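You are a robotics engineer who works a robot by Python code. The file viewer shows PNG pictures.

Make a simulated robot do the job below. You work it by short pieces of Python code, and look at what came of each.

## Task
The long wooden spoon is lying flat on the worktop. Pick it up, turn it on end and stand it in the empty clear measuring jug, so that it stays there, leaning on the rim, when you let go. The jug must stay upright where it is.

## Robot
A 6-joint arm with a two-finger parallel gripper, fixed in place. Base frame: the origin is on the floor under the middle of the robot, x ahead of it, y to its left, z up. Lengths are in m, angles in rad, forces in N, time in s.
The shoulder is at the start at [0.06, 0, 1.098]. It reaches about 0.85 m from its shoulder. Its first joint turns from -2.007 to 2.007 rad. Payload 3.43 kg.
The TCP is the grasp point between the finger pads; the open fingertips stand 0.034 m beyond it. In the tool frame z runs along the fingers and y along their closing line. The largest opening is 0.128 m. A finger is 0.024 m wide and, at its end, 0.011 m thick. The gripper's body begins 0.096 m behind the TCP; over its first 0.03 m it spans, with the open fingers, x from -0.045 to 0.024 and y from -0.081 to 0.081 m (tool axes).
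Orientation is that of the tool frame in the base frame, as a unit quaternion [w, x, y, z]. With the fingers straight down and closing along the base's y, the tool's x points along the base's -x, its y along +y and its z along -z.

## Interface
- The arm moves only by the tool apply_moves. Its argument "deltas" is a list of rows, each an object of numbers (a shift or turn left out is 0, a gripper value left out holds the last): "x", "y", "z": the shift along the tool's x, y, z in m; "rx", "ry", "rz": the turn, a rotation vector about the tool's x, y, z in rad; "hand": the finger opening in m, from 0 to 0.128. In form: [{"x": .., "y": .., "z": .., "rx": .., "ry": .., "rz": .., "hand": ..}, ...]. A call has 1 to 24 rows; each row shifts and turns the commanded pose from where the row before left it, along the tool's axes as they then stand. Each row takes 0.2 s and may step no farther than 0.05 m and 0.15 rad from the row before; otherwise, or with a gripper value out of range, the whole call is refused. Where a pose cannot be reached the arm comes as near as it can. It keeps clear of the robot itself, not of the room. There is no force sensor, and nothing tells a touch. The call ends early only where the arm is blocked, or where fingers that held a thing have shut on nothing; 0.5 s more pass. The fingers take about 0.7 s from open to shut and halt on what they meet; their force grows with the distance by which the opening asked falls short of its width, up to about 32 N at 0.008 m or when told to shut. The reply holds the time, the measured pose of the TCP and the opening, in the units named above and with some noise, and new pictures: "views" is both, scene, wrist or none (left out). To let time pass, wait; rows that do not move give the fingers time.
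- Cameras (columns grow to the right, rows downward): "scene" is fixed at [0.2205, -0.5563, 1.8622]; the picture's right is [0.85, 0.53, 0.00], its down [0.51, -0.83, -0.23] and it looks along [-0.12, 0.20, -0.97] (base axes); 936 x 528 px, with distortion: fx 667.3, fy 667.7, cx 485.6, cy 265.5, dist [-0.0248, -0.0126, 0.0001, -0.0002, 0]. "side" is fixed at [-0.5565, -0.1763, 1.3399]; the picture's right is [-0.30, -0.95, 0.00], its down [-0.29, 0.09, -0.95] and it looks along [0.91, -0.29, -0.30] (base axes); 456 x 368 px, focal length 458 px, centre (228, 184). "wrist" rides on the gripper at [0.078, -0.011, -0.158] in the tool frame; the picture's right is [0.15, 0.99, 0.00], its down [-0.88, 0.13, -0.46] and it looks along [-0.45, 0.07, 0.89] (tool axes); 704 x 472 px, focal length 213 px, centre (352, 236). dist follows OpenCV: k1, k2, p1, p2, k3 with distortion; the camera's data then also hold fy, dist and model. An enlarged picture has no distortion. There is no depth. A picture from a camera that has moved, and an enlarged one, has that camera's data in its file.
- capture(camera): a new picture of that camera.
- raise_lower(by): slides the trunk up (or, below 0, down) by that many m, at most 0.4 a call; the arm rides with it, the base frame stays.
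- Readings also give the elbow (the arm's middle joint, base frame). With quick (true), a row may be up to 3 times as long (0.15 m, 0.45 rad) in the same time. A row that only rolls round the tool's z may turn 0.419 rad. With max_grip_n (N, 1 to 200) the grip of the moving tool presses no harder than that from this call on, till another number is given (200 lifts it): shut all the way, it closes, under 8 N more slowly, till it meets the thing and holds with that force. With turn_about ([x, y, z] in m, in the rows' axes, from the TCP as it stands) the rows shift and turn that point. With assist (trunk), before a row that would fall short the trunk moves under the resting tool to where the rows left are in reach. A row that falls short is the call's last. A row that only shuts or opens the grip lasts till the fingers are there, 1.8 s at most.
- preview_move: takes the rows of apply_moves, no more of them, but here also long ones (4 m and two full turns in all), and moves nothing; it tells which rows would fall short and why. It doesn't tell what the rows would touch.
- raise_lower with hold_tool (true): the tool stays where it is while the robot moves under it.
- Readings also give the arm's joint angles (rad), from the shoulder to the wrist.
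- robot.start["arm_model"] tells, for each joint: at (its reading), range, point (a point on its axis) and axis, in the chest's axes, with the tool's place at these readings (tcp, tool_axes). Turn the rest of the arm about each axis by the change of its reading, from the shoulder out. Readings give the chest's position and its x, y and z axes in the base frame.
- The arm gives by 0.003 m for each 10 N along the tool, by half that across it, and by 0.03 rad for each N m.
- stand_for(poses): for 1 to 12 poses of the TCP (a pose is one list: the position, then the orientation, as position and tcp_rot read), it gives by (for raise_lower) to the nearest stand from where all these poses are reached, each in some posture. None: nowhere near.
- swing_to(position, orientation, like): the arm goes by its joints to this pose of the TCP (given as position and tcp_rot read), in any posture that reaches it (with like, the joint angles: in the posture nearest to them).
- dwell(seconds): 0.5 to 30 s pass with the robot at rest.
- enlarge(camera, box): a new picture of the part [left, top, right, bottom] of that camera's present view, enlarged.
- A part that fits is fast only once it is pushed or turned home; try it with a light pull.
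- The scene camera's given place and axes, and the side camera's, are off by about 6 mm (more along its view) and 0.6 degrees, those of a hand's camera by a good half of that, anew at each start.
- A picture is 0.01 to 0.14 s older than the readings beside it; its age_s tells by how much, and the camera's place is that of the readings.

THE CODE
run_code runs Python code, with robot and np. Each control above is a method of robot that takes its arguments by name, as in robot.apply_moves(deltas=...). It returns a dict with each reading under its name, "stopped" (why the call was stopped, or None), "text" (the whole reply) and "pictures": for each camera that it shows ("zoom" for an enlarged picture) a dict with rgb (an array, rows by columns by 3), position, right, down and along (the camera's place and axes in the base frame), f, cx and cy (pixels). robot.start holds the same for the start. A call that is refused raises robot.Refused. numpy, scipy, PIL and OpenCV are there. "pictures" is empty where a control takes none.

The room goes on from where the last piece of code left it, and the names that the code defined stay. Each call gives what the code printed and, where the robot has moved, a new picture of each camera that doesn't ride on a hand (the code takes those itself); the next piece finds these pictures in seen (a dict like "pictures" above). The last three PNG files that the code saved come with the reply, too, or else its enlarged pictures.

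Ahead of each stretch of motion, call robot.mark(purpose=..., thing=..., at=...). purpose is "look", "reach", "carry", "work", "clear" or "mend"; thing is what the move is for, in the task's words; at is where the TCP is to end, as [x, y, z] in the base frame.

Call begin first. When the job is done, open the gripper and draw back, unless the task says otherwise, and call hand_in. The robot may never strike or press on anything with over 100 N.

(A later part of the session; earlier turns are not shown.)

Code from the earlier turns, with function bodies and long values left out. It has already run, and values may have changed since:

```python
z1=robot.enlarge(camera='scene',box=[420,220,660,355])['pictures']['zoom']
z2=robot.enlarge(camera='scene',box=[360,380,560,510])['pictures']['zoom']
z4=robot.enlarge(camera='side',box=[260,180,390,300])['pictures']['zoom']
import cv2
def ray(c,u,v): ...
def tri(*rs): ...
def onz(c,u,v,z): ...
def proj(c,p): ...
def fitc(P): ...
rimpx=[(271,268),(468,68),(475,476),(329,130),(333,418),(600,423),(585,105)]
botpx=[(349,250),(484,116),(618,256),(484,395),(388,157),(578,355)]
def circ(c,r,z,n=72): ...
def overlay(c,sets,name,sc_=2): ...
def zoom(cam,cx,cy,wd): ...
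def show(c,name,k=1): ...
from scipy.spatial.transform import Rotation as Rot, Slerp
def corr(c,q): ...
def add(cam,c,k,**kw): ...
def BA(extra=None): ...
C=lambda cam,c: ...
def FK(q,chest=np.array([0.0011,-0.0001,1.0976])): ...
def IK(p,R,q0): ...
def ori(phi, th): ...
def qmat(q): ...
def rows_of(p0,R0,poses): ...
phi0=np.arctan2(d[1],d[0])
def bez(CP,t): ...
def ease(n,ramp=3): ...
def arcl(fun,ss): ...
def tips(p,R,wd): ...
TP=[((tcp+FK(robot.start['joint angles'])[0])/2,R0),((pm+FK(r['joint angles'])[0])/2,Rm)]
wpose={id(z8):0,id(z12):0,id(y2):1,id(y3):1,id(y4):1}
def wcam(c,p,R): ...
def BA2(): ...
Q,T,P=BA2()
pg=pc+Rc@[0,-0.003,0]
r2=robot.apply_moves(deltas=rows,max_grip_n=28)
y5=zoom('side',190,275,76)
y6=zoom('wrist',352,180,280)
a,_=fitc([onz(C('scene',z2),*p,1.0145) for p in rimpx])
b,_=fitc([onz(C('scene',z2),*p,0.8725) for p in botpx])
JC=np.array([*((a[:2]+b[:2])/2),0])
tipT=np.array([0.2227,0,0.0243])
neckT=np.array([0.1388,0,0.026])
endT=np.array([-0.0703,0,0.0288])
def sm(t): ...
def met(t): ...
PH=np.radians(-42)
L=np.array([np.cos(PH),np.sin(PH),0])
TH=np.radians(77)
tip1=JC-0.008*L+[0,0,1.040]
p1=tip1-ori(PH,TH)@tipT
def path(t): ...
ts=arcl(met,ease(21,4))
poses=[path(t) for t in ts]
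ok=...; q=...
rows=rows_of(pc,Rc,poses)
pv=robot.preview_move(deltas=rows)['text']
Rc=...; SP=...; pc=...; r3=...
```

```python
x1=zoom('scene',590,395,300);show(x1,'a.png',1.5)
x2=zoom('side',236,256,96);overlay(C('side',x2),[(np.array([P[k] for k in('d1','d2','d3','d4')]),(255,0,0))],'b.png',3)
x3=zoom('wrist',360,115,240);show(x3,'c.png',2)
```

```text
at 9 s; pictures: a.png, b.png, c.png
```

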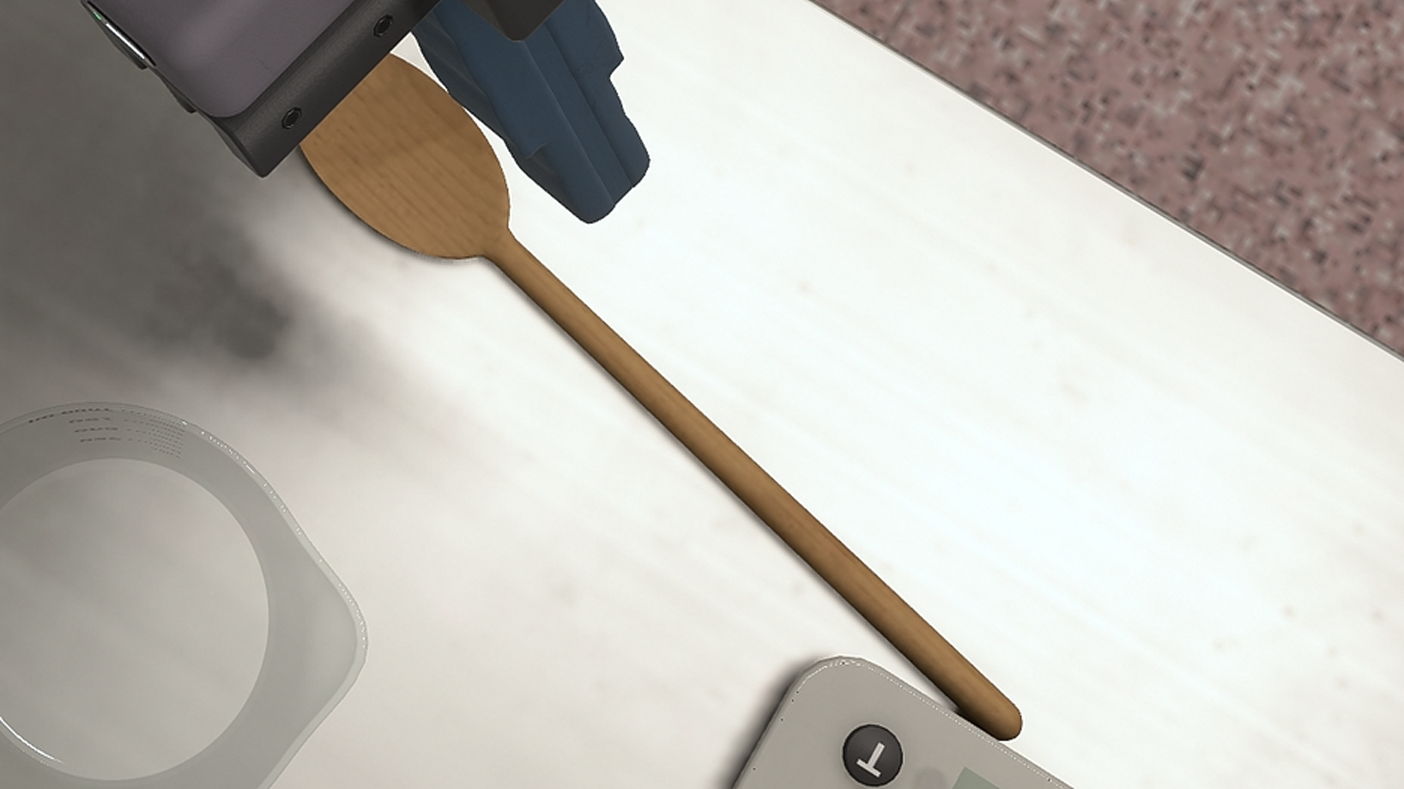

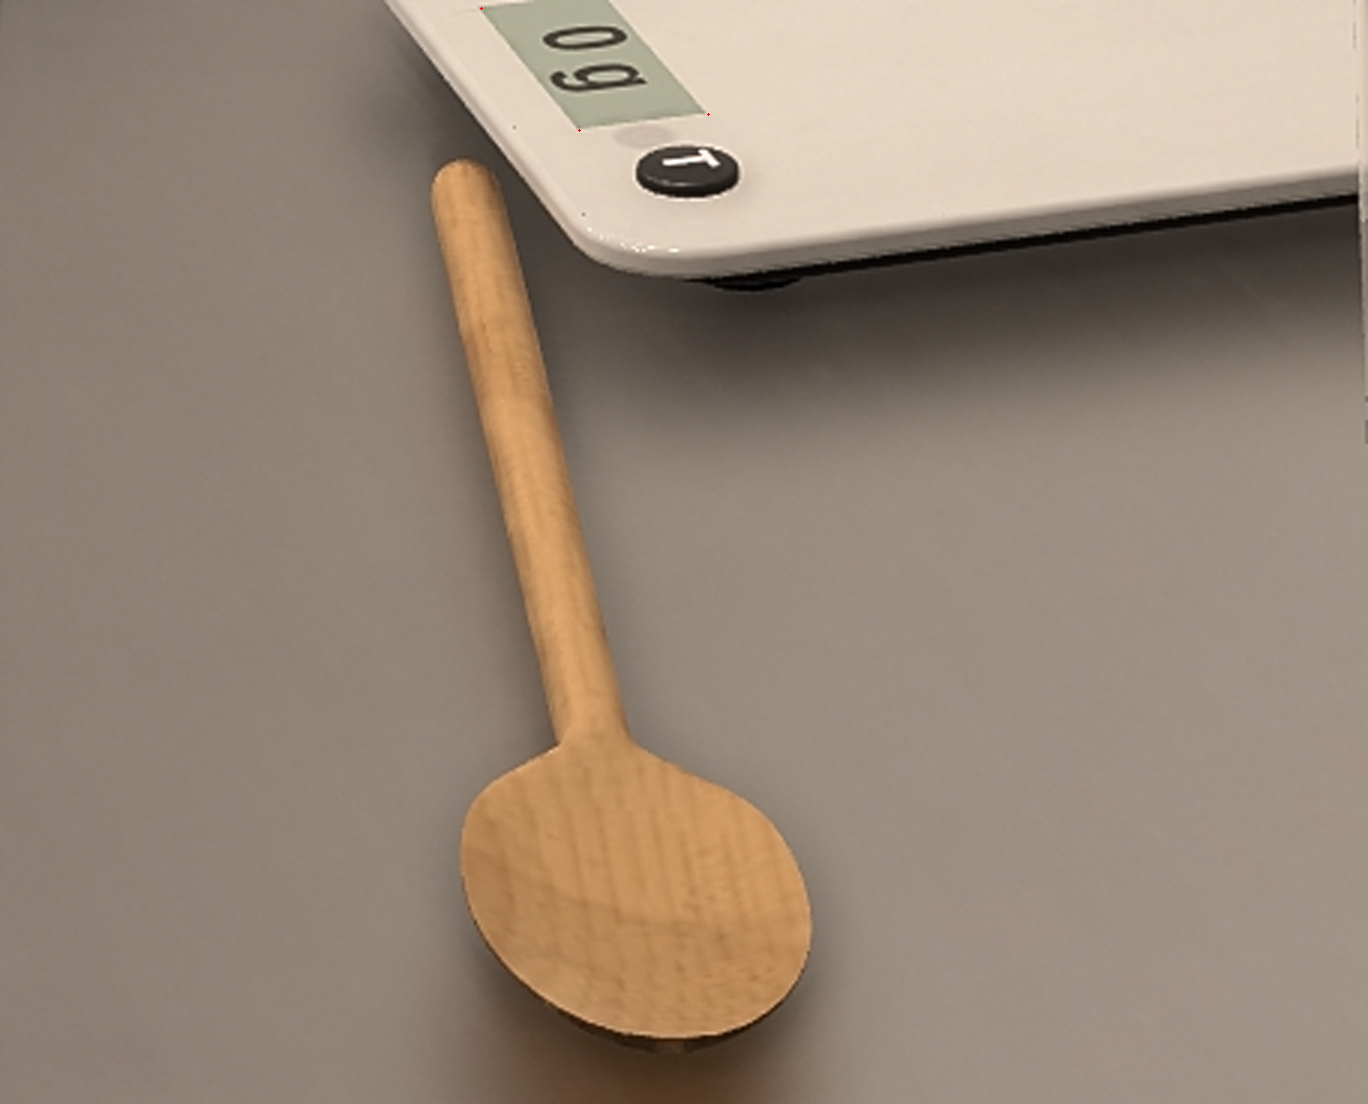

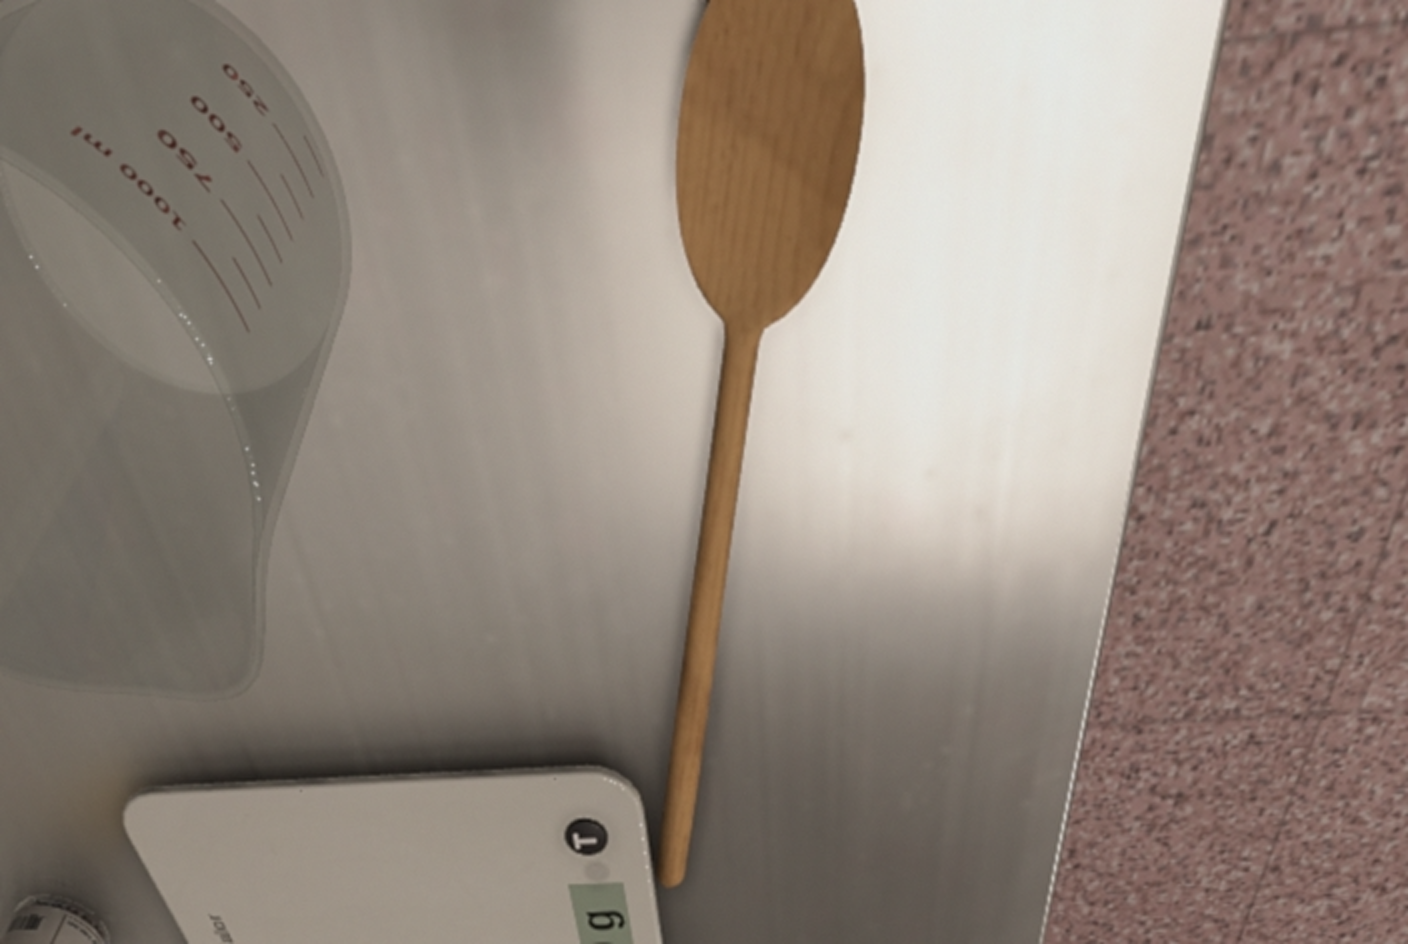

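```python
pk,Rk,_=FK(r3['joint angles'],np.array(r3['chest position']))
TP.append(((np.array(r3['position'])+2*pk)/3,Rot.from_matrix([Rk,qmat(r3['tcp_rot'])]).mean().as_matrix()));wpose[id(x3)]=2
add('scene',x1,1.5,neckB=(496,242),endB=(1002,721))
add('side',x2,3,neckB=(596,741),endB=(465,193))
add('wrist',x3,2,neckB=(744,325),endB=(673,877),d1=(624,883),d4=(568,884),m1=(323,176),m2=(314,197),m3=(274,123),m4=(292,240))
Q,T,P=BA2()
print(P['neckB'],P['endB'],np.linalg.norm(P['neckB']-P['endB']),np.linalg.norm(P['neck']-P['end']))
print(onz(C('side',x2),675/3,1037/3,0.8806))
a,_=fitc([onz(C('scene',z2),*p,1.0145) for p in rimpx]); b,_=fitc([onz(C('scene',z2),*p,0.8725) for p in botpx]);print(a,b)
# width profile from the first scene enlargement
c=C('scene',z1);hsv=cv2.cvtColor(z1['rgb'],cv2.COLOR_RGB2HSV)
from scipy.ndimage import map_coordinates
d=(P['end']-P['tip']);d/=np.linalg.norm(d);nrm=np.cross([0,0,1],d)
S=np.arange(0.001,0.302,0.002);W=[]
for s_ in S:
    o=np.linspace(-.03,.03,601) if s_<0.09 else np.linspace(-.009,.009,181)
    uv=proj(c,P['tip']+d*s_+o[:,None]*nrm)
    W.append((map_coordinates(hsv[...,1].astype(float),[uv[:,1],uv[:,0]],order=1)>90).sum()*1e-4)
W=np.array(W);print(W[::5])
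for t in(0.004,0.005,0.006,0.008):
    A=np.where(S<0.084,np.maximum(W*t,0),np.pi/4*W**2);print(t,A.sum()*.002*1e6,(A*S).sum()/A.sum())
cw=C('wrist',wcam(x3,*T[2]))
overlay(cw,[(circ(a,a[2],1.0145),(255,0,0)),(circ(b,b[2],0.8725),(0,0,255))],'a.png',2)
```

```text
rms 0.5065551486579952 [('wrist', 'endB', array([-1.4, -2.5]))]
scene [-0.0008  0.0034  0.0034 -0.0045 -0.0023 -0.0076]
side [ 0.0023  0.0028  0.0001 -0.0032  0.0008 -0.0035]
wrist [ 0.0039  0.0018  0.0013 -0.0004 -0.0111  0.0039]
[ 0.002  -0.0002 -0.0002  0.0004  0.0002 -0.0015  0.0004 -0.0003  0.0005
  0.0003  0.0008  0.0009 -0.      0.0005 -0.0001 -0.0005  0.0013  0.0007
  0.0015]
T2 [ 0.6527 -0.3199  0.869 ] [0.0017 0.0011 0.0015]
TL [ 0.0131 -0.3208  0.869 ] [0.0008 0.0008 0.0014]
TR [ 0.6086 -0.3201  0.8692] [0.0016 0.001  0.0013]
end [ 0.3242 -0.3324  0.8759] [0.0009 0.0006 0.001 ]
m1 [ 0.2032 -0.5509  0.8908] [0.0007 0.0008 0.0009]
m2 [ 0.203  -0.5497  0.907 ] [0.0007 0.0008 0.0009]
neck [ 0.1209 -0.381   0.8789] [0.0007 0.0006 0.0009]
tip [ 0.0392 -0.3998  0.8809] [0.0008 0.0007 0.0011]
[ 0.2512 -0.4415  0.8803] [ 0.4573 -0.4833  0.8765] 0.21029186639293046 0.20902159343332166
[ 0.1699 -0.426   0.8806]
[ 0.2109 -0.6017  0.0599] [ 0.2109 -0.6021  0.048 ]
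[0.0147 0.0341 0.0424 0.0465 0.0473 0.046  0.0418 0.034  0.0175 0.0108
 0.0108 0.0108 0.0109 0.011  0.0112 0.0113 0.0115 0.0114 0.0116 0.0119
 0.0119 0.0122 0.0122 0.0123 0.0123 0.0125 0.0125 0.0125 0.0125 0.0125
 0.    ]
0.004 35.847850472950206 0.14126312453153023
0.005 39.0372504729502 0.13310695560253546
0.006 42.22665047295021 0.1261828656990272
0.008 48.60545047295021 0.1150607619336932
at 9 s; pictures: a.png
```

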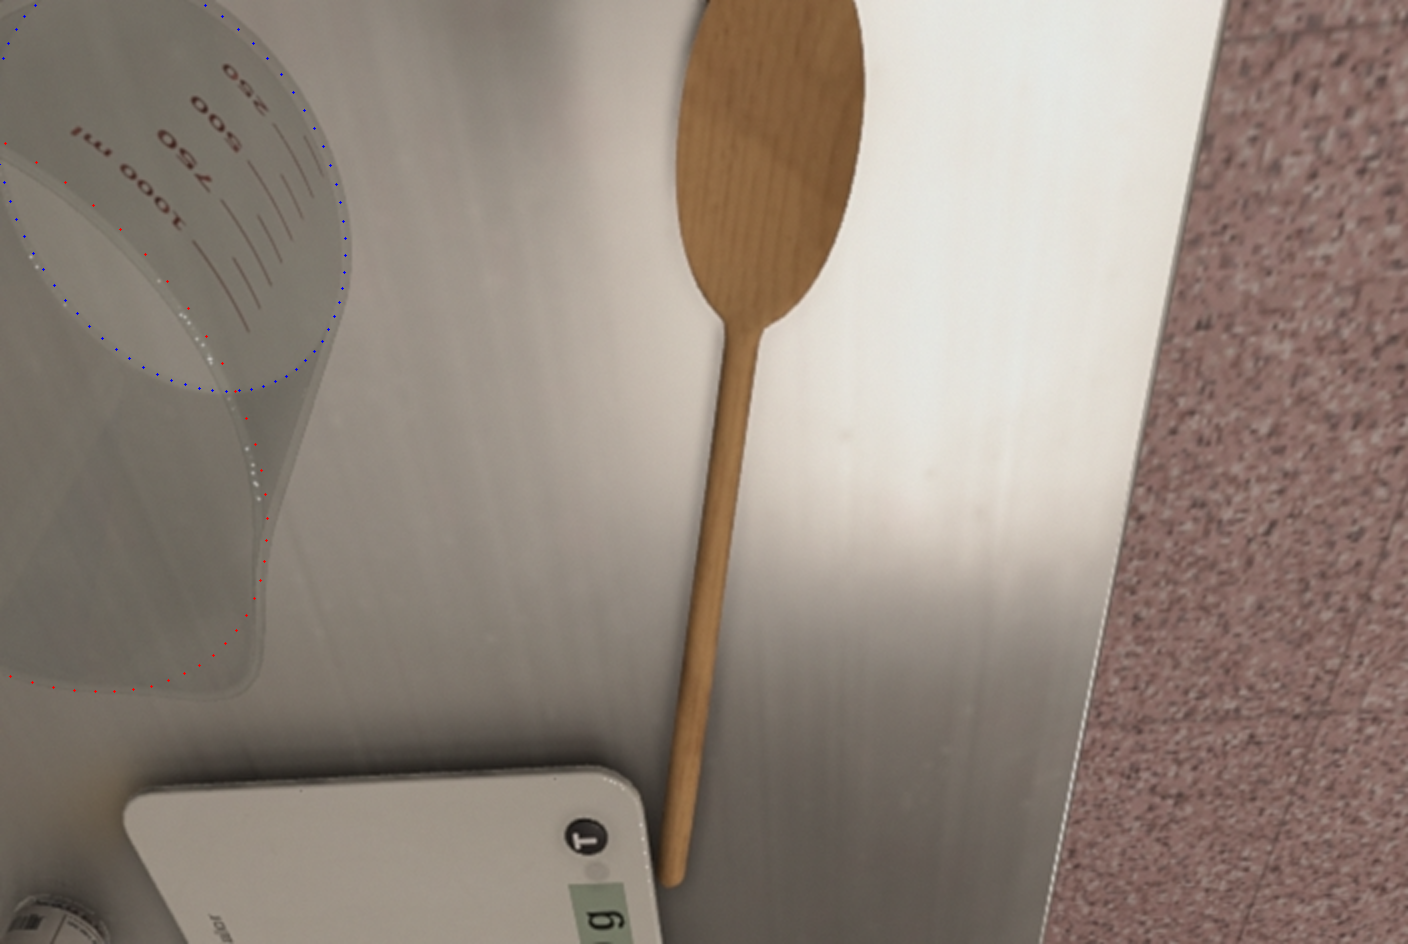

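```python
JC=np.array([0.2109,-0.6019,0])
d=P['endB']-P['neckB'];phi1=np.arctan2(d[1],d[0]);d/=np.linalg.norm(d)
G=P['neckB']+d*(0.139-0.0838);print(G,np.degrees(phi1))
pc,Rc=T[2]
pre=np.array([G[0],G[1],0.928])
CP=[pc,pc+[0.035,0,-0.04],pre+[0,0,0.16],pre]
ss=ease(9);ts=arcl(lambda t:bez(CP,t),ss)
sl=Slerp([0,1],Rot.from_matrix([Rc,ori(phi1,0)]))
poses=[(bez(CP,t),sl(min(s_*1.3,1)).as_matrix(),0.04*min(1,s_*2+.25)) for t,s_ in zip(ts,ss)]
rows=rows_of(pc,Rc,poses)
robot.mark(purpose='mend',thing='long wooden spoon',at=[float(G[0]),float(G[1]),0.9035])
r4=robot.apply_moves(deltas=rows,max_grip_n=200);print(r4['text'])
pc,Rc=poses[-1][:2]
pk,Rk,_=FK(r4['joint angles'],np.array(r4['chest position']));print(pc,pk,Rot.from_matrix(Rc.T@Rk).as_rotvec(),Rot.from_matrix(Rc.T@qmat(r4['tcp_rot'])).as_rotvec())
T1=tips(pk,Rk,0.042);ax=np.linspace(P['neckB'],P['endB'],20)
x4=zoom('side',230,255,76);overlay(C('side',x4),[(T1,(255,0,0)),(ax,(0,0,255))],'a.png',3)
x5=zoom('wrist',352,200,200);overlay(C('wrist',wcam(x5,pk,Rk)),[(T1,(255,0,0)),(ax,(0,0,255))],'b.png',2)
```

```text
[ 0.3053 -0.4525  0.8793] -11.448939962443689
clock: 11.0
position: [0.3041, -0.4523, 0.9287]
tcp_rot: [0.0, 0.101, 0.995, 0.001]
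width: 0.0399
joint angles: [1.075, 0.759, 0.0, 1.295, -0.002, 1.086, -0.873]
elbow: [0.1705, -0.2024, 1.2884]
joints allow a turn about the tool's z of: [3.84, -2.094]
trunk travel left (down, up): [-0.778, 0.212]
chest position: [0.001, -0.0, 1.0976]
chest axes: [[1.0, 0.0, 0.0001], [0.0, 1.0, -0.0001], [-0.0001, 0.0001, 1.0]]
[ 0.3053 -0.4525  0.928 ] [ 0.3054 -0.4531  0.9283] [0.0024 0.0004 0.0012] [-0.002   0.0002  0.0025]
at 11 s; pictures: scene, side, a.png, b.png
```

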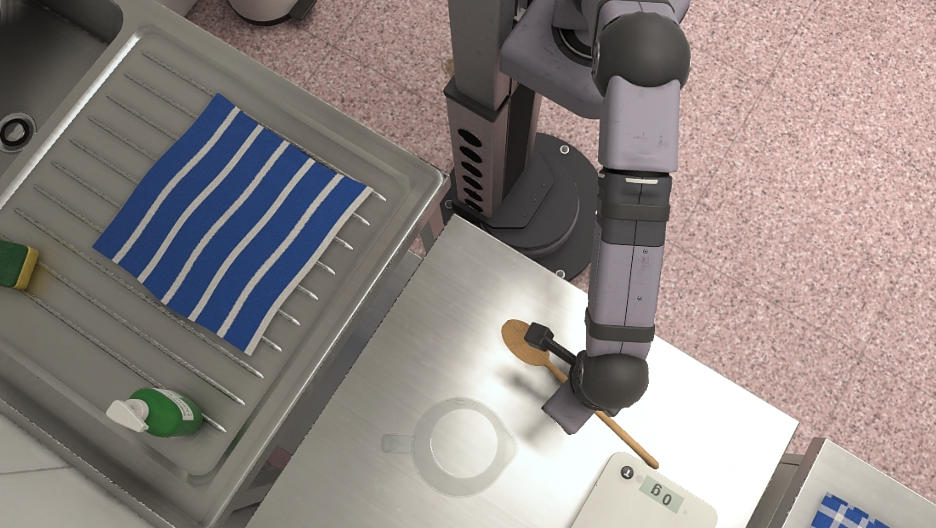

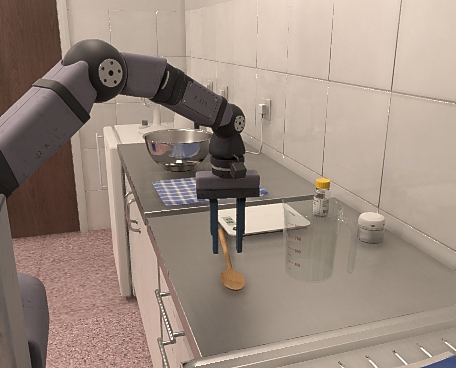

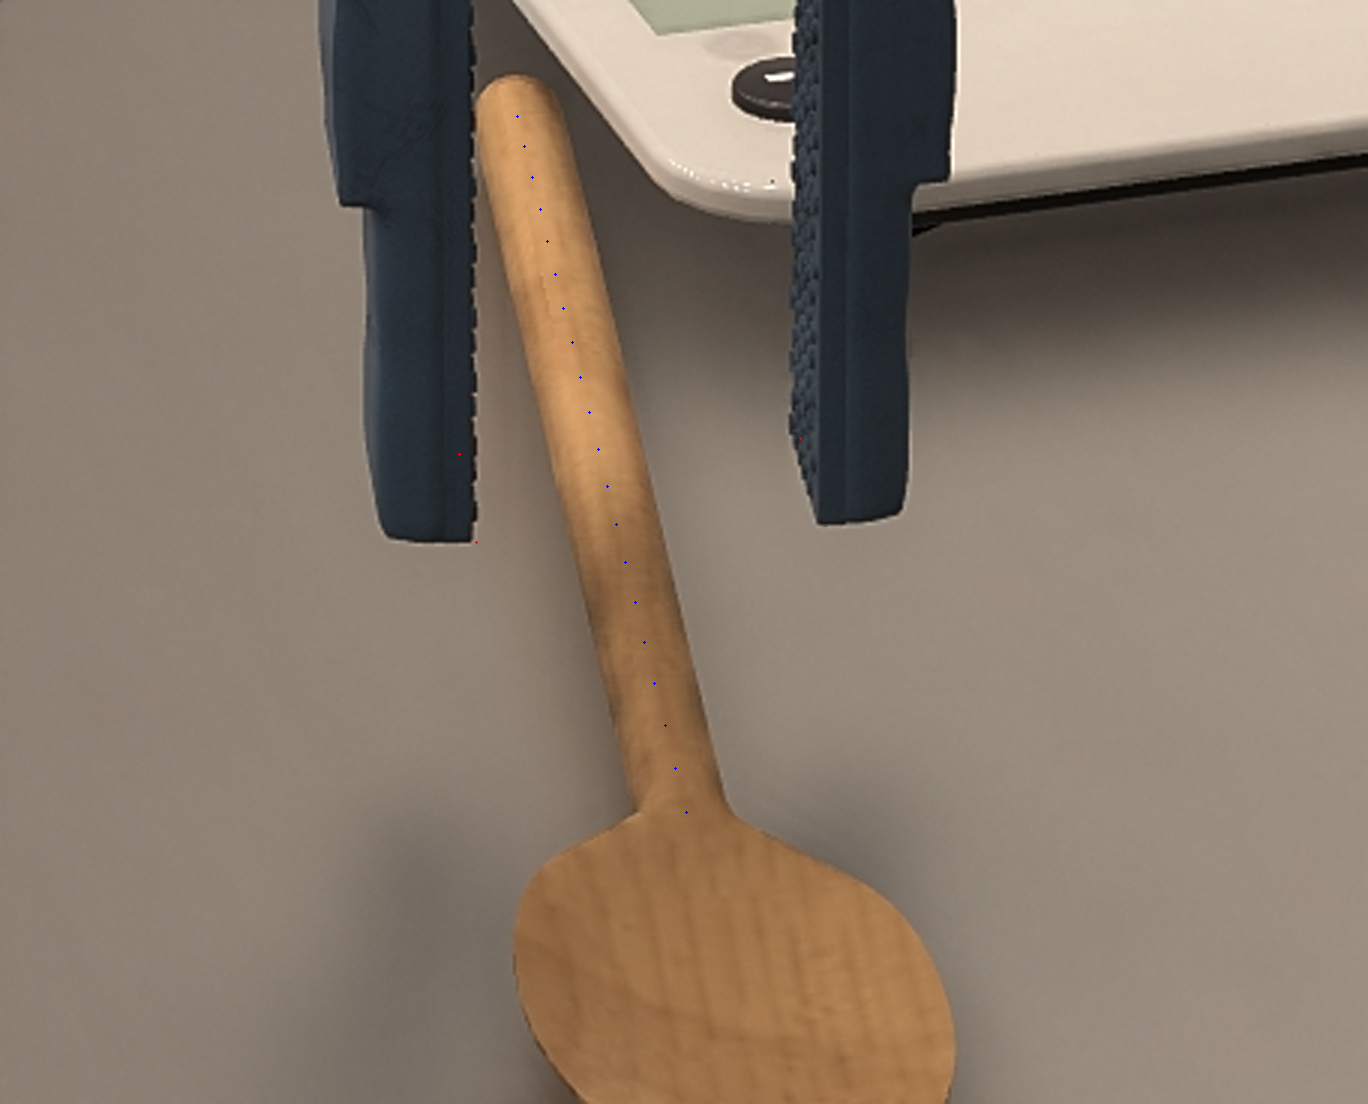

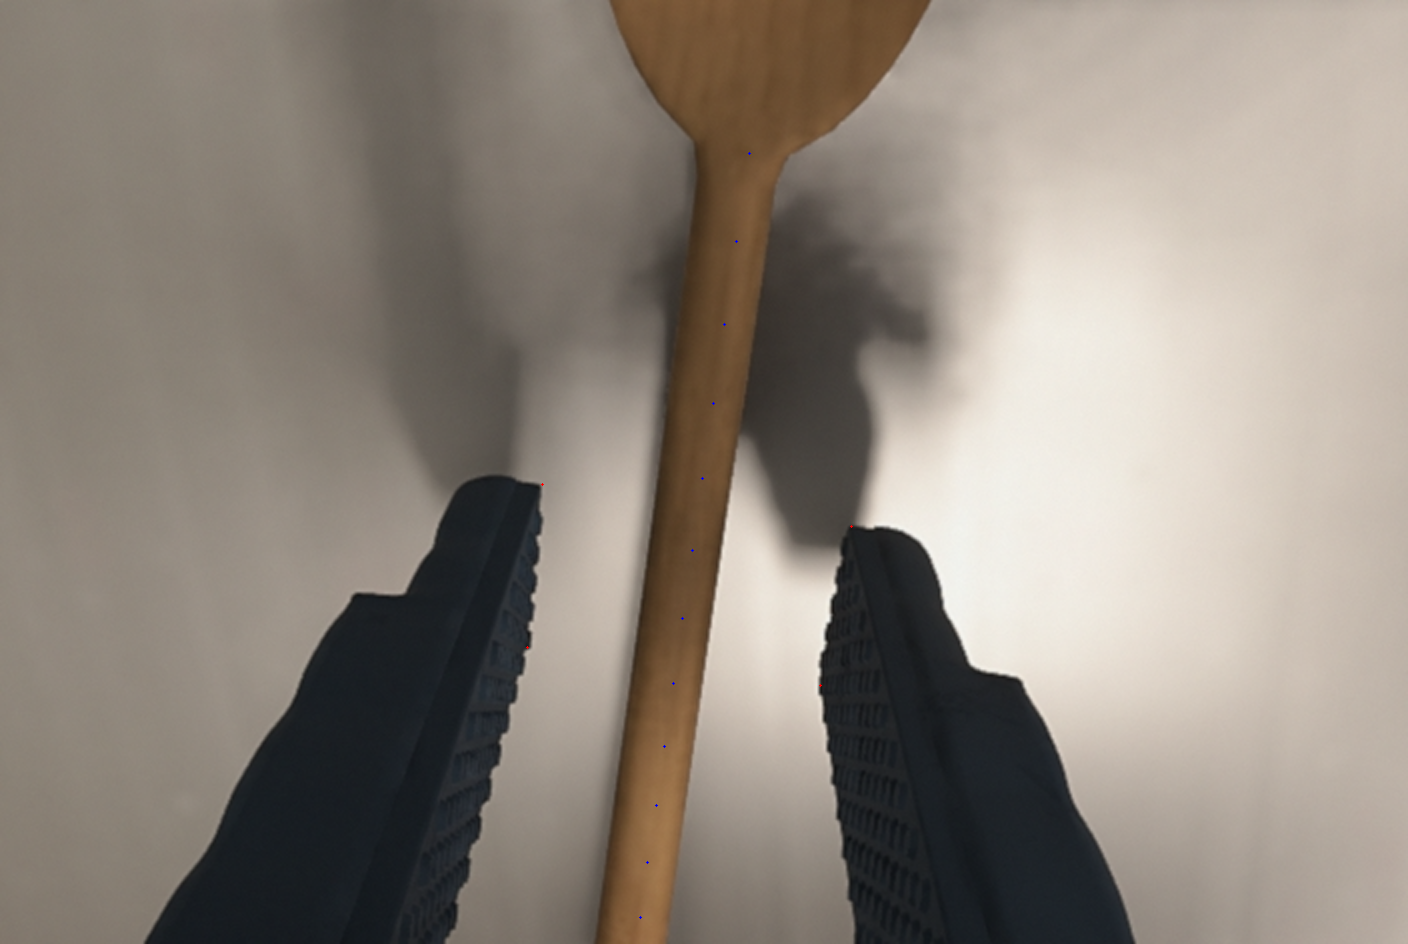

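```python
pg=pc.copy();pg[2]=0.9036
poses=[(pc+(pg-pc)*b,Rc) for b in(.4,.82,1)]
robot.mark(purpose='mend',thing='long wooden spoon',at=[float(v) for v in pg])
r5=robot.apply_moves(deltas=rows_of(pc,Rc,poses)+[{'hand':0.0}]);print(r5['text'])
pc=pg
pk5,Rk5,_=FK(r5['joint angles'],np.array(r5['chest position']));print(pk5)
x6=zoom('wrist',352,150,420);show(x6,'a.png',2)
if 0.007<r5['width']<0.014:
    pu=pc+[0,0.002,0.04]
    robot.mark(purpose='carry',thing='long wooden spoon',at=[float(v) for v in pu])
    r6=robot.apply_moves(deltas=rows_of(pc,Rc,[(pc+(pu-pc)*[1,1,b],Rc,0.0) for b in(.15,.55,1)]));print(r6['text'])
    pc=pu
    pk6,Rk6,_=FK(r6['joint angles'],np.array(r6['chest position']));print(pk6)
    x7=zoom('wrist',352,150,420);show(x7,'b.png',2)
    x8=zoom('side',230,250,110);overlay(C('side',x8),[(ax+pk6-pk5,(0,0,255))],'c.png',2)
```

```text
clock: 12.4
position: [0.3034, -0.4522, 0.9041]
tcp_rot: [0.0, 0.101, 0.995, 0.001]
width: 0.01
joint angles: [1.075, 0.792, 0.0, 1.321, 0.0, 1.028, -0.873]
elbow: [0.1714, -0.2088, 1.2794]
joints allow a turn about the tool's z of: [3.84, -2.094]
trunk travel left (down, up): [-0.778, 0.212]
chest position: [0.0011, -0.0001, 1.0976]
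chest axes: [[1.0, 0.0, 0.0], [0.0, 1.0, 0.0], [0.0, 0.0, 1.0]]
[ 0.3055 -0.4521  0.904 ]
clock: 13.5
position: [0.3046, -0.4512, 0.943]
tcp_rot: [0.0, 0.101, 0.995, 0.001]
width: 0.0099
joint angles: [1.073, 0.731, 0.0, 1.29, 0.0, 1.119, -0.871]
elbow: [0.1697, -0.1974, 1.297]
joints allow a turn about the tool's z of: [3.84, -2.094]
trunk travel left (down, up): [-0.778, 0.212]
chest position: [0.0012, -0.0002, 1.0975]
chest axes: [[1.0, 0.0, -0.0001], [0.0, 1.0, 0.0001], [0.0001, -0.0001, 1.0]]
[ 0.306  -0.4508  0.944 ]
at 13 s; pictures: scene, side, a.png, b.png, c.png
```

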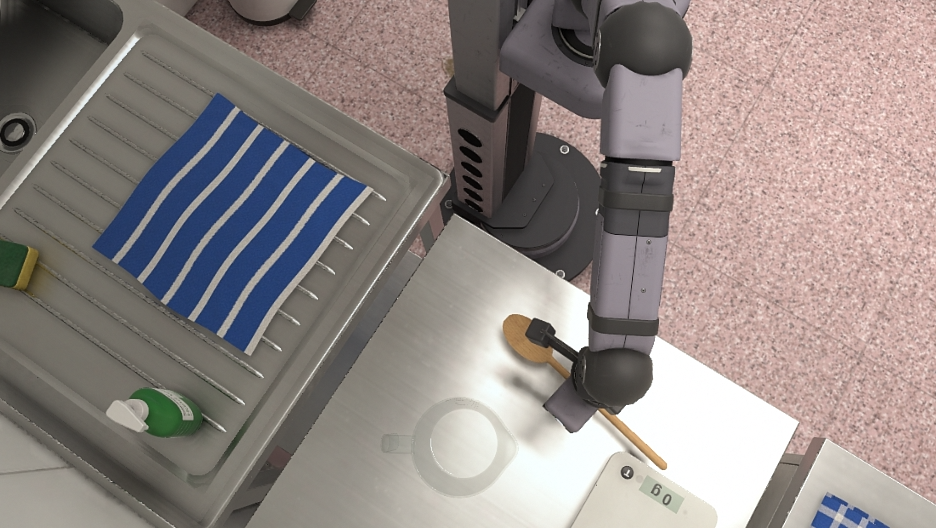

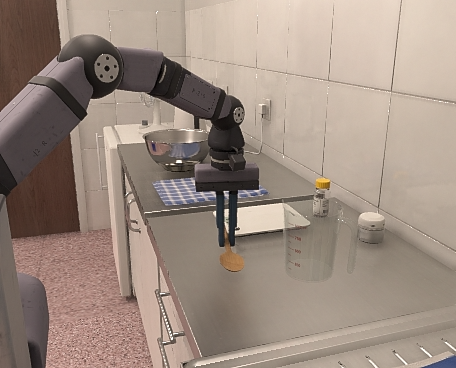

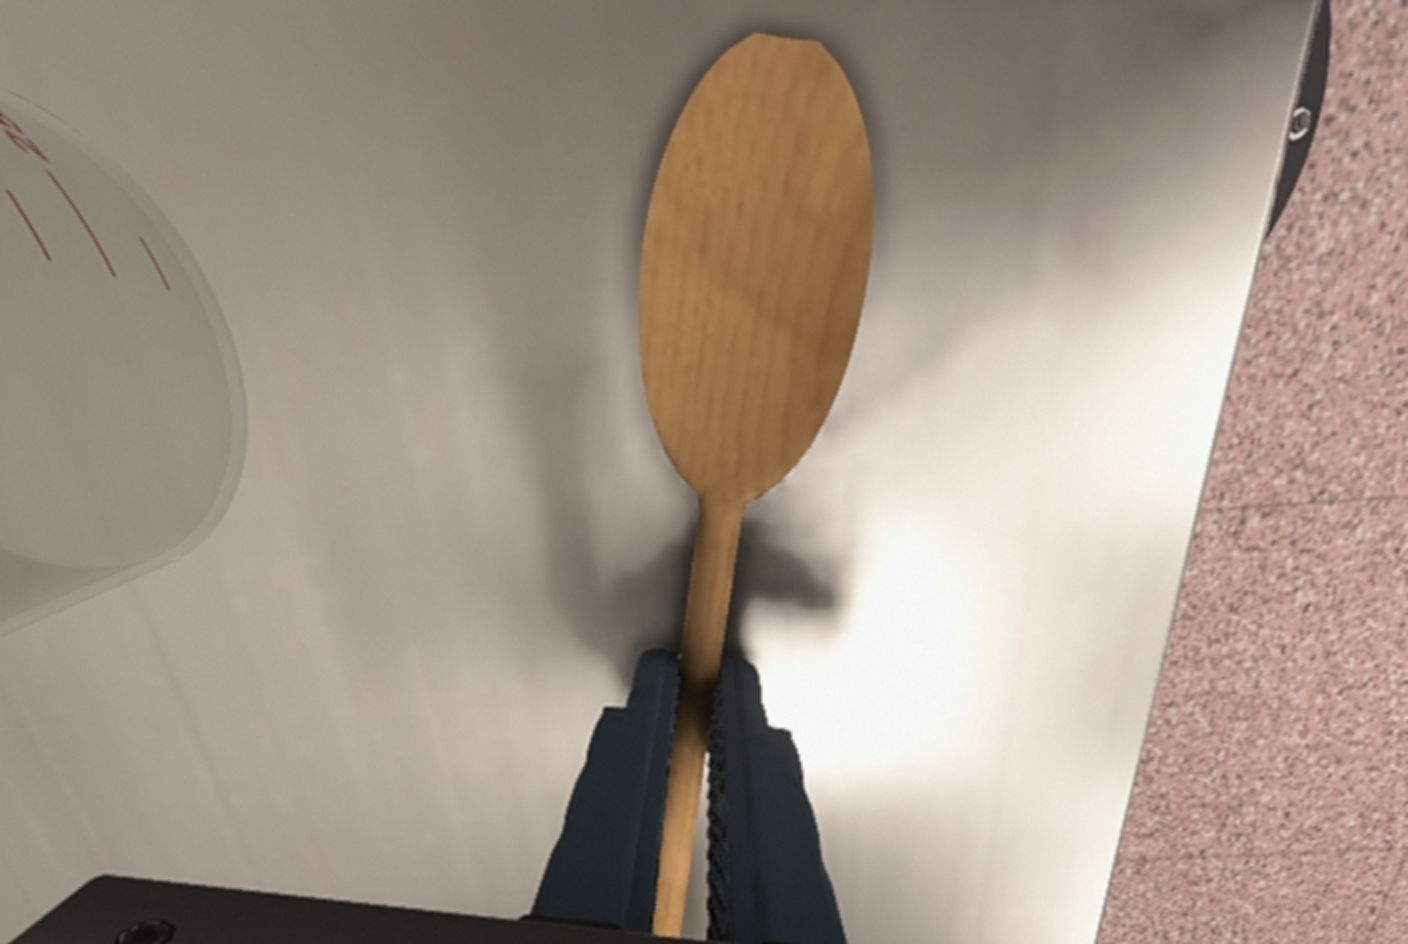

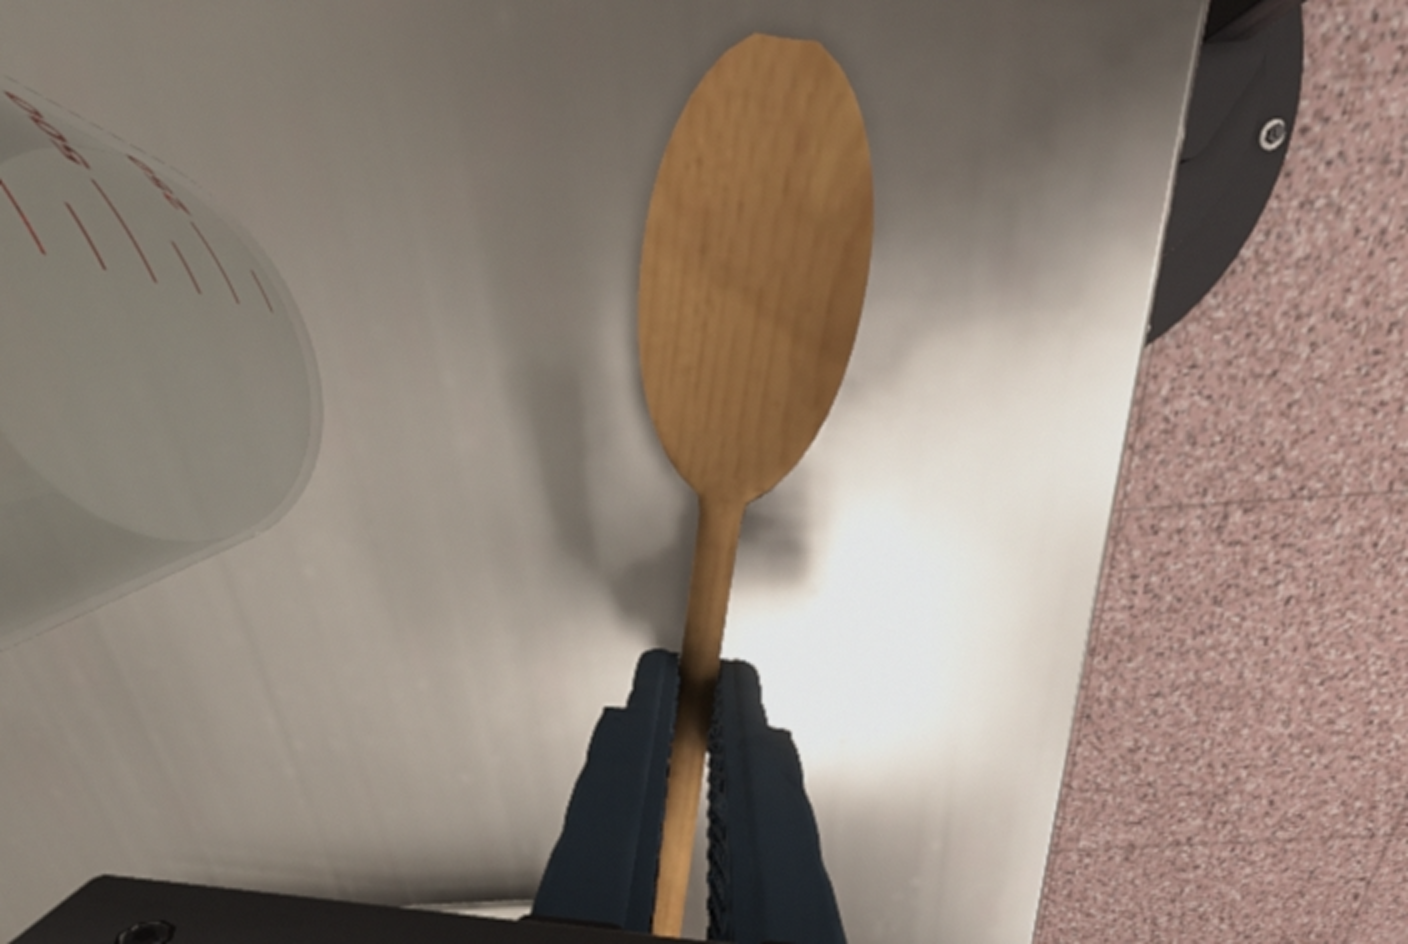

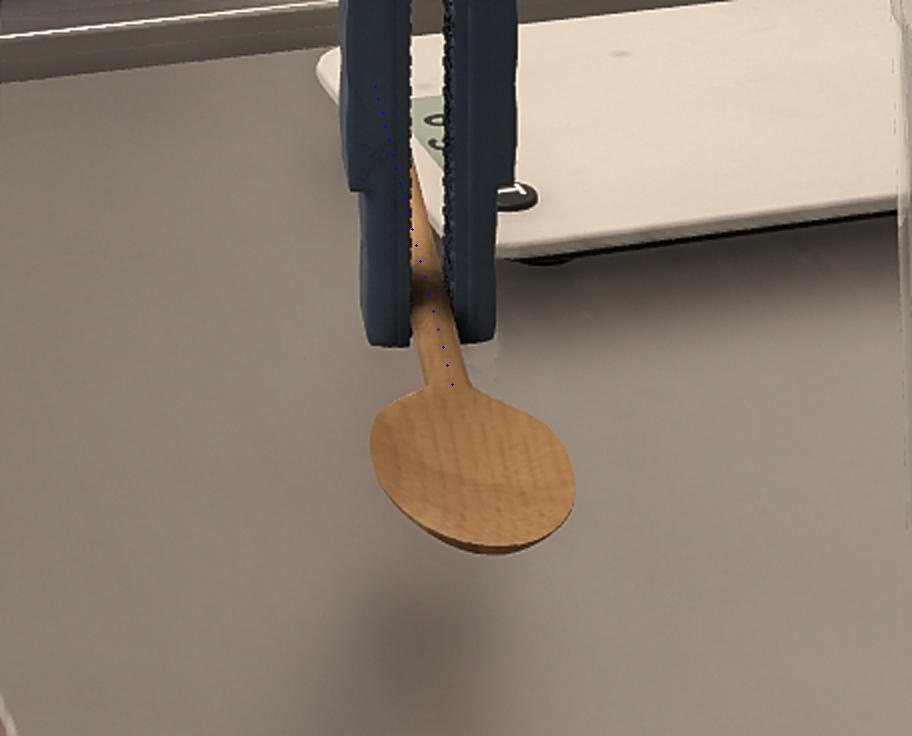

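```python
def intool(c,u,v,z):
    return onz(C('wrist',wcam(c,np.zeros(3),np.eye(3))),u,v,z)
tipT=intool(x7,788/2,37/2,0.0227);neckT=intool(x7,722/2,499/2,0.0242);print(tipT,neckT)
endT=np.array([-0.1545,0,0.0278])
from scipy.spatial import cKDTree
# jug wall points (mid-wall), with spout and handle
JP=[]
for z in np.arange(0.872,1.0151,0.002):
    f_=(z-0.8725)/(1.0145-0.8725)
    for t in np.linspace(-np.pi,np.pi,240,endpoint=False):
        rr=0.049+0.0098*f_+0.012*max(0,(f_-.7)/.3)*np.exp(-((t-np.radians(31))/.28)**2)
        JP.append([JC[0]+rr*np.cos(t),JC[1]+rr*np.sin(t),z])
hd=np.array([np.cos(np.radians(-149)),np.sin(np.radians(-149)),0])
JP+=[JC+hd*rr+[0,0,1.005] for rr in np.arange(.06,.1,.002)]+[JC+hd*.1+[0,0,z] for z in np.arange(.9,1.005,.002)]
JT=cKDTree(np.array(JP))
def box(xs,ys,zs,st=0.004):
    g=np.meshgrid(*[np.linspace(a,b,max(2,int((b-a)/st)+1)) for a,b in(xs,ys,zs)]);return np.stack([v.ravel() for v in g],1)
def handpts(wd):
    h=wd/2
    F=[box((-.012,.012),(h,h+.012),(-.008,.034),.002),box((-.013,.013),(h,h+.02),(-.096,-.008),.003)]
    F+=[f*[1,-1,1] for f in F]
    return np.vstack(F),np.vstack([box((-.045,.024),(-.081,.081),(-.126,-.096),.006),box((-.045,.035),(-.07,.07),(-.17,-.126),.01),box((.03,.105),(-.035,.015),(-.19,-.135),.01)])
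spts=np.array([[tipT[0]-s_,y*w_/2,np.interp(s_,[0,.084,.29],[tipT[2],neckT[2],endT[2]])+zz*(0.0055 if s_>.084 else (0.002+0.008*w_/.047 if zz>0 else 0))] for s_,w_ in zip(S[:-1],W[:-1]) for y,zz in((-1,0),(1,0),(0,1),(0,-1))])
def clear(p,R,wd=0.01):
    F,B=handpts(wd)
    return [round(float(JT.query(X@R.T+p)[0].min())-0.001,4) for X in(spts,F,B)]+[round(float((spts@R.T+p)[:,2].min()),4)]
PH=np.radians(-40);L=np.array([np.cos(PH),np.sin(PH),0]);TH=np.radians(72)
tip1=JC-0.010*L+[0,0,1.038];p1=tip1-ori(PH,TH)@tipT
def path(t):
    p=bez([pc,pc+[0,0,0.15],p1+[0.025,0.08,0.03],p1+[0,0.005,0.035],p1],t)
    R=ori(phi1+(PH-phi1)*sm(t/.8),TH*sm((t-.0)/.92))
    return p,R
ts=arcl(met,ease(19,4));poses=[path(t) for t in ts]
q=r6['joint angles']
for p,R in poses:
    q,e=IK(p,R,q);tp=p+R@tipT
    print('tip',tp,clear(p,R),q.round(2),round(e,4))
rows=rows_of(pc,Rc,[(*ps,0.0) for ps in poses])
for th in(56,57,58,59,60,62):
    R=ori(PH,np.radians(th));p=JC-0.043*L+[0,0,0.877]-R@tipT
    print(th,clear(p,R),clear(p,R,0.024),IK(p,R,q))
```

```text
[ 0.1374 -0.0005  0.0227] [ 0.0549 -0.0005  0.0242]
tip [ 0.1705 -0.4237  0.9267] [0.0921, 0.0885, 0.0443, 0.9159] [ 1.07  0.72  0.    1.28  0.    1.13 -0.87] 0.0
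tip [ 0.1702 -0.4239  0.9413] [0.0908, 0.0879, 0.0556, 0.9308] [ 1.08  0.7   0.    1.27  0.    1.17 -0.88] 0.0
tip [ 0.1694 -0.4248  0.9626] [0.0879, 0.0854, 0.0751, 0.9528] [ 1.09  0.67  0.    1.24  0.02  1.21 -0.88] 0.0
tip [ 0.1679 -0.4268  0.9864] [0.0828, 0.0809, 0.1006, 0.9781] [ 1.12  0.63  0.    1.21  0.06  1.25 -0.9 ] 0.0
tip [ 0.1664 -0.4301  1.0061] [0.0762, 0.0803, 0.1252, 0.9995] [ 1.16  0.59  0.    1.19  0.11  1.27 -0.91] 0.0
tip [ 0.1656 -0.4345  1.0206] [0.0723, 0.0744, 0.1461, 1.0152] [ 1.2   0.55  0.    1.18  0.18  1.27 -0.93] 0.0
tip [ 0.1658 -0.4402  1.0314] [0.0711, 0.0745, 0.1633, 1.0267] [ 1.25  0.51  0.    1.19  0.25  1.26 -0.95] 0.0
tip [ 0.1671 -0.4471  1.0393] [0.0711, 0.0792, 0.1772, 1.0352] [ 1.3   0.48  0.    1.21  0.32  1.22 -0.98] 0.0
tip [ 0.1695 -0.4555  1.0452] [0.0711, 0.0871, 0.188, 1.0416] [ 1.34  0.45  0.    1.24  0.41  1.18 -1.01] 0.0
tip [ 0.1729 -0.4655  1.0496] [0.0699, 0.0969, 0.1962, 1.0463] [ 1.39  0.42  0.    1.27  0.5   1.12 -1.05] 0.0
tip [ 0.177  -0.4773  1.0529] [0.0669, 0.1079, 0.2022, 1.0499] [ 1.43  0.39  0.    1.32  0.6   1.06 -1.11] 0.0
tip [ 0.1818 -0.4909  1.0553] [0.0615, 0.1196, 0.2062, 1.0527] [ 1.47  0.36  0.    1.37  0.71  1.   -1.18] 0.0
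tip [ 0.187  -0.5065  1.057 ] [0.0536, 0.1308, 0.2052, 1.0548] [ 1.51  0.35  0.    1.43  0.84  0.93 -1.27] 0.0
tip [ 0.1924 -0.5242  1.0581] [0.0451, 0.1404, 0.1961, 1.0563] [ 1.54  0.34  0.    1.48  1.    0.88 -1.39] 0.0
tip [ 0.1978 -0.5445  1.0583] [0.0421, 0.1488, 0.1836, 1.057] [ 1.57  0.35  0.    1.52  1.17  0.84 -1.54] 0.0
tip [ 0.2022 -0.5654  1.0569] [0.0458, 0.1536, 0.1686, 1.056] [ 1.6   0.37  0.    1.55  1.34  0.83 -1.7 ] 0.0
tip [ 0.2046 -0.5831  1.0529] [0.0514, 0.1535, 0.1539, 1.0523] [ 1.62  0.42  0.    1.55  1.46  0.86 -1.81] 0.0
tip [ 0.2035 -0.5939  1.0436] [0.0527, 0.1452, 0.1418, 1.0431] [ 1.62  0.46  0.    1.53  1.5   0.87 -1.85] 0.0
tip [ 0.2032 -0.5955  1.038 ] [0.0508, 0.1397, 0.1371, 1.0376] [ 1.62  0.47  0.    1.53  1.51  0.87 -1.87] 0.0
56 [-0.0004, 0.0035, 0.0293, 0.8753] [-0.0004, 0.0009, 0.0293, 0.8753] (array([ 1.566 ,  0.6953,  0.    ,  1.54  ,  1.399 ,  0.6971, -1.9315]), np.float64(9.932721312111426e-12))
57 [0.0014, 0.0056, 0.0307, 0.8754] [0.0014, 0.0028, 0.0307, 0.8754] (array([ 1.5735,  0.6914,  0.    ,  1.5574,  1.4364,  0.7073, -1.9728]), np.float64(8.230971459965986e-12))
58 [0.0043, 0.0077, 0.0322, 0.8755] [0.0043, 0.0047, 0.0322, 0.8755] (array([ 1.581 ,  0.688 ,  0.    ,  1.5744,  1.4723,  0.7186, -2.0128]), np.float64(6.584066625237028e-12))
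59 [0.0052, 0.0097, 0.0339, 0.8755] [0.0052, 0.0067, 0.0339, 0.8755] (array([ 1.5884,  0.6851,  0.    ,  1.5908,  1.5068,  0.731 , -2.0515]), np.float64(5.518696610806728e-12))
60 [0.0052, 0.0094, 0.0357, 0.8756] [0.0052, 0.0073, 0.0357, 0.8756] (array([ 1.5959,  0.6827,  0.    ,  1.6067,  1.5398,  0.7444, -2.0888]), np.float64(4.685252186220623e-12))
62 [0.0052, 0.007, 0.0395, 0.8758] [0.0052, 0.0051, 0.0395, 0.8758] (array([ 1.611 ,  0.6794,  0.    ,  1.637 ,  1.6015,  0.7739, -2.1594]), np.float64(4.325539926242072e-12))
at 13 s; pictures: none, as the robot has not moved
```

```python
pv=robot.preview_move(deltas=rows)['text'];print(pv)
if 'every row' in pv:
    pf=JC-0.044*L+[0,0,0.876]-ori(PH,np.radians(59))@tipT
    robot.mark(purpose='carry',thing='long wooden spoon',at=[float(v) for v in pf])
    r7=robot.apply_moves(deltas=rows);print(r7['text'],r7['stopped'])
    pc,Rc=poses[-1]
    pk,Rk,_=FK(r7['joint angles'],np.array(r7['chest position']));print(pc,pk,Rot.from_matrix(Rc.T@Rk).as_rotvec(),Rot.from_matrix(Rc.T@qmat(r7['tcp_rot'])).as_rotvec())
    JO=[(circ(JC,.0599,1.0145),(255,0,0)),(circ(JC,.048,0.8725),(0,0,255))]
    y7=zoom('side',315,170,160);overlay(C('side',y7),[(SP(pk,Rk),(255,0,0)),(tips(pk,Rk,.012),(0,255,0))],'a.png',3)
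    y9=zoom('wrist',352,150,420);overlay(C('wrist',wcam(y9,pk,Rk)),JO+[(SP(pk,Rk),(0,255,0))],'c.png',2)
```

```text
every row is in reach
clock: 17.7
position: [0.2193, -0.6079, 1.1765]
tcp_rot: [0.553, 0.277, 0.759, -0.203]
width: 0.0099
joint angles: [1.623, 0.464, 0.0, 1.536, 1.52, 0.864, -1.88]
elbow: [0.0488, -0.1641, 1.3464]
joints allow a turn about the tool's z of: [4.887, -1.047]
trunk travel left (down, up): [-0.778, 0.212]
chest position: [0.0011, -0.0002, 1.0976]
chest axes: [[1.0, 0.0, 0.0], [0.0, 1.0, 0.0001], [0.0, -0.0001, 1.0]] None
[ 0.2196 -0.6085  1.1757] [ 0.2202 -0.6079  1.1767] [ 0.0015 -0.0038 -0.0032] [ 0.0034 -0.0033 -0.0008]
at 18 s; pictures: scene, side, a.png, c.png
```

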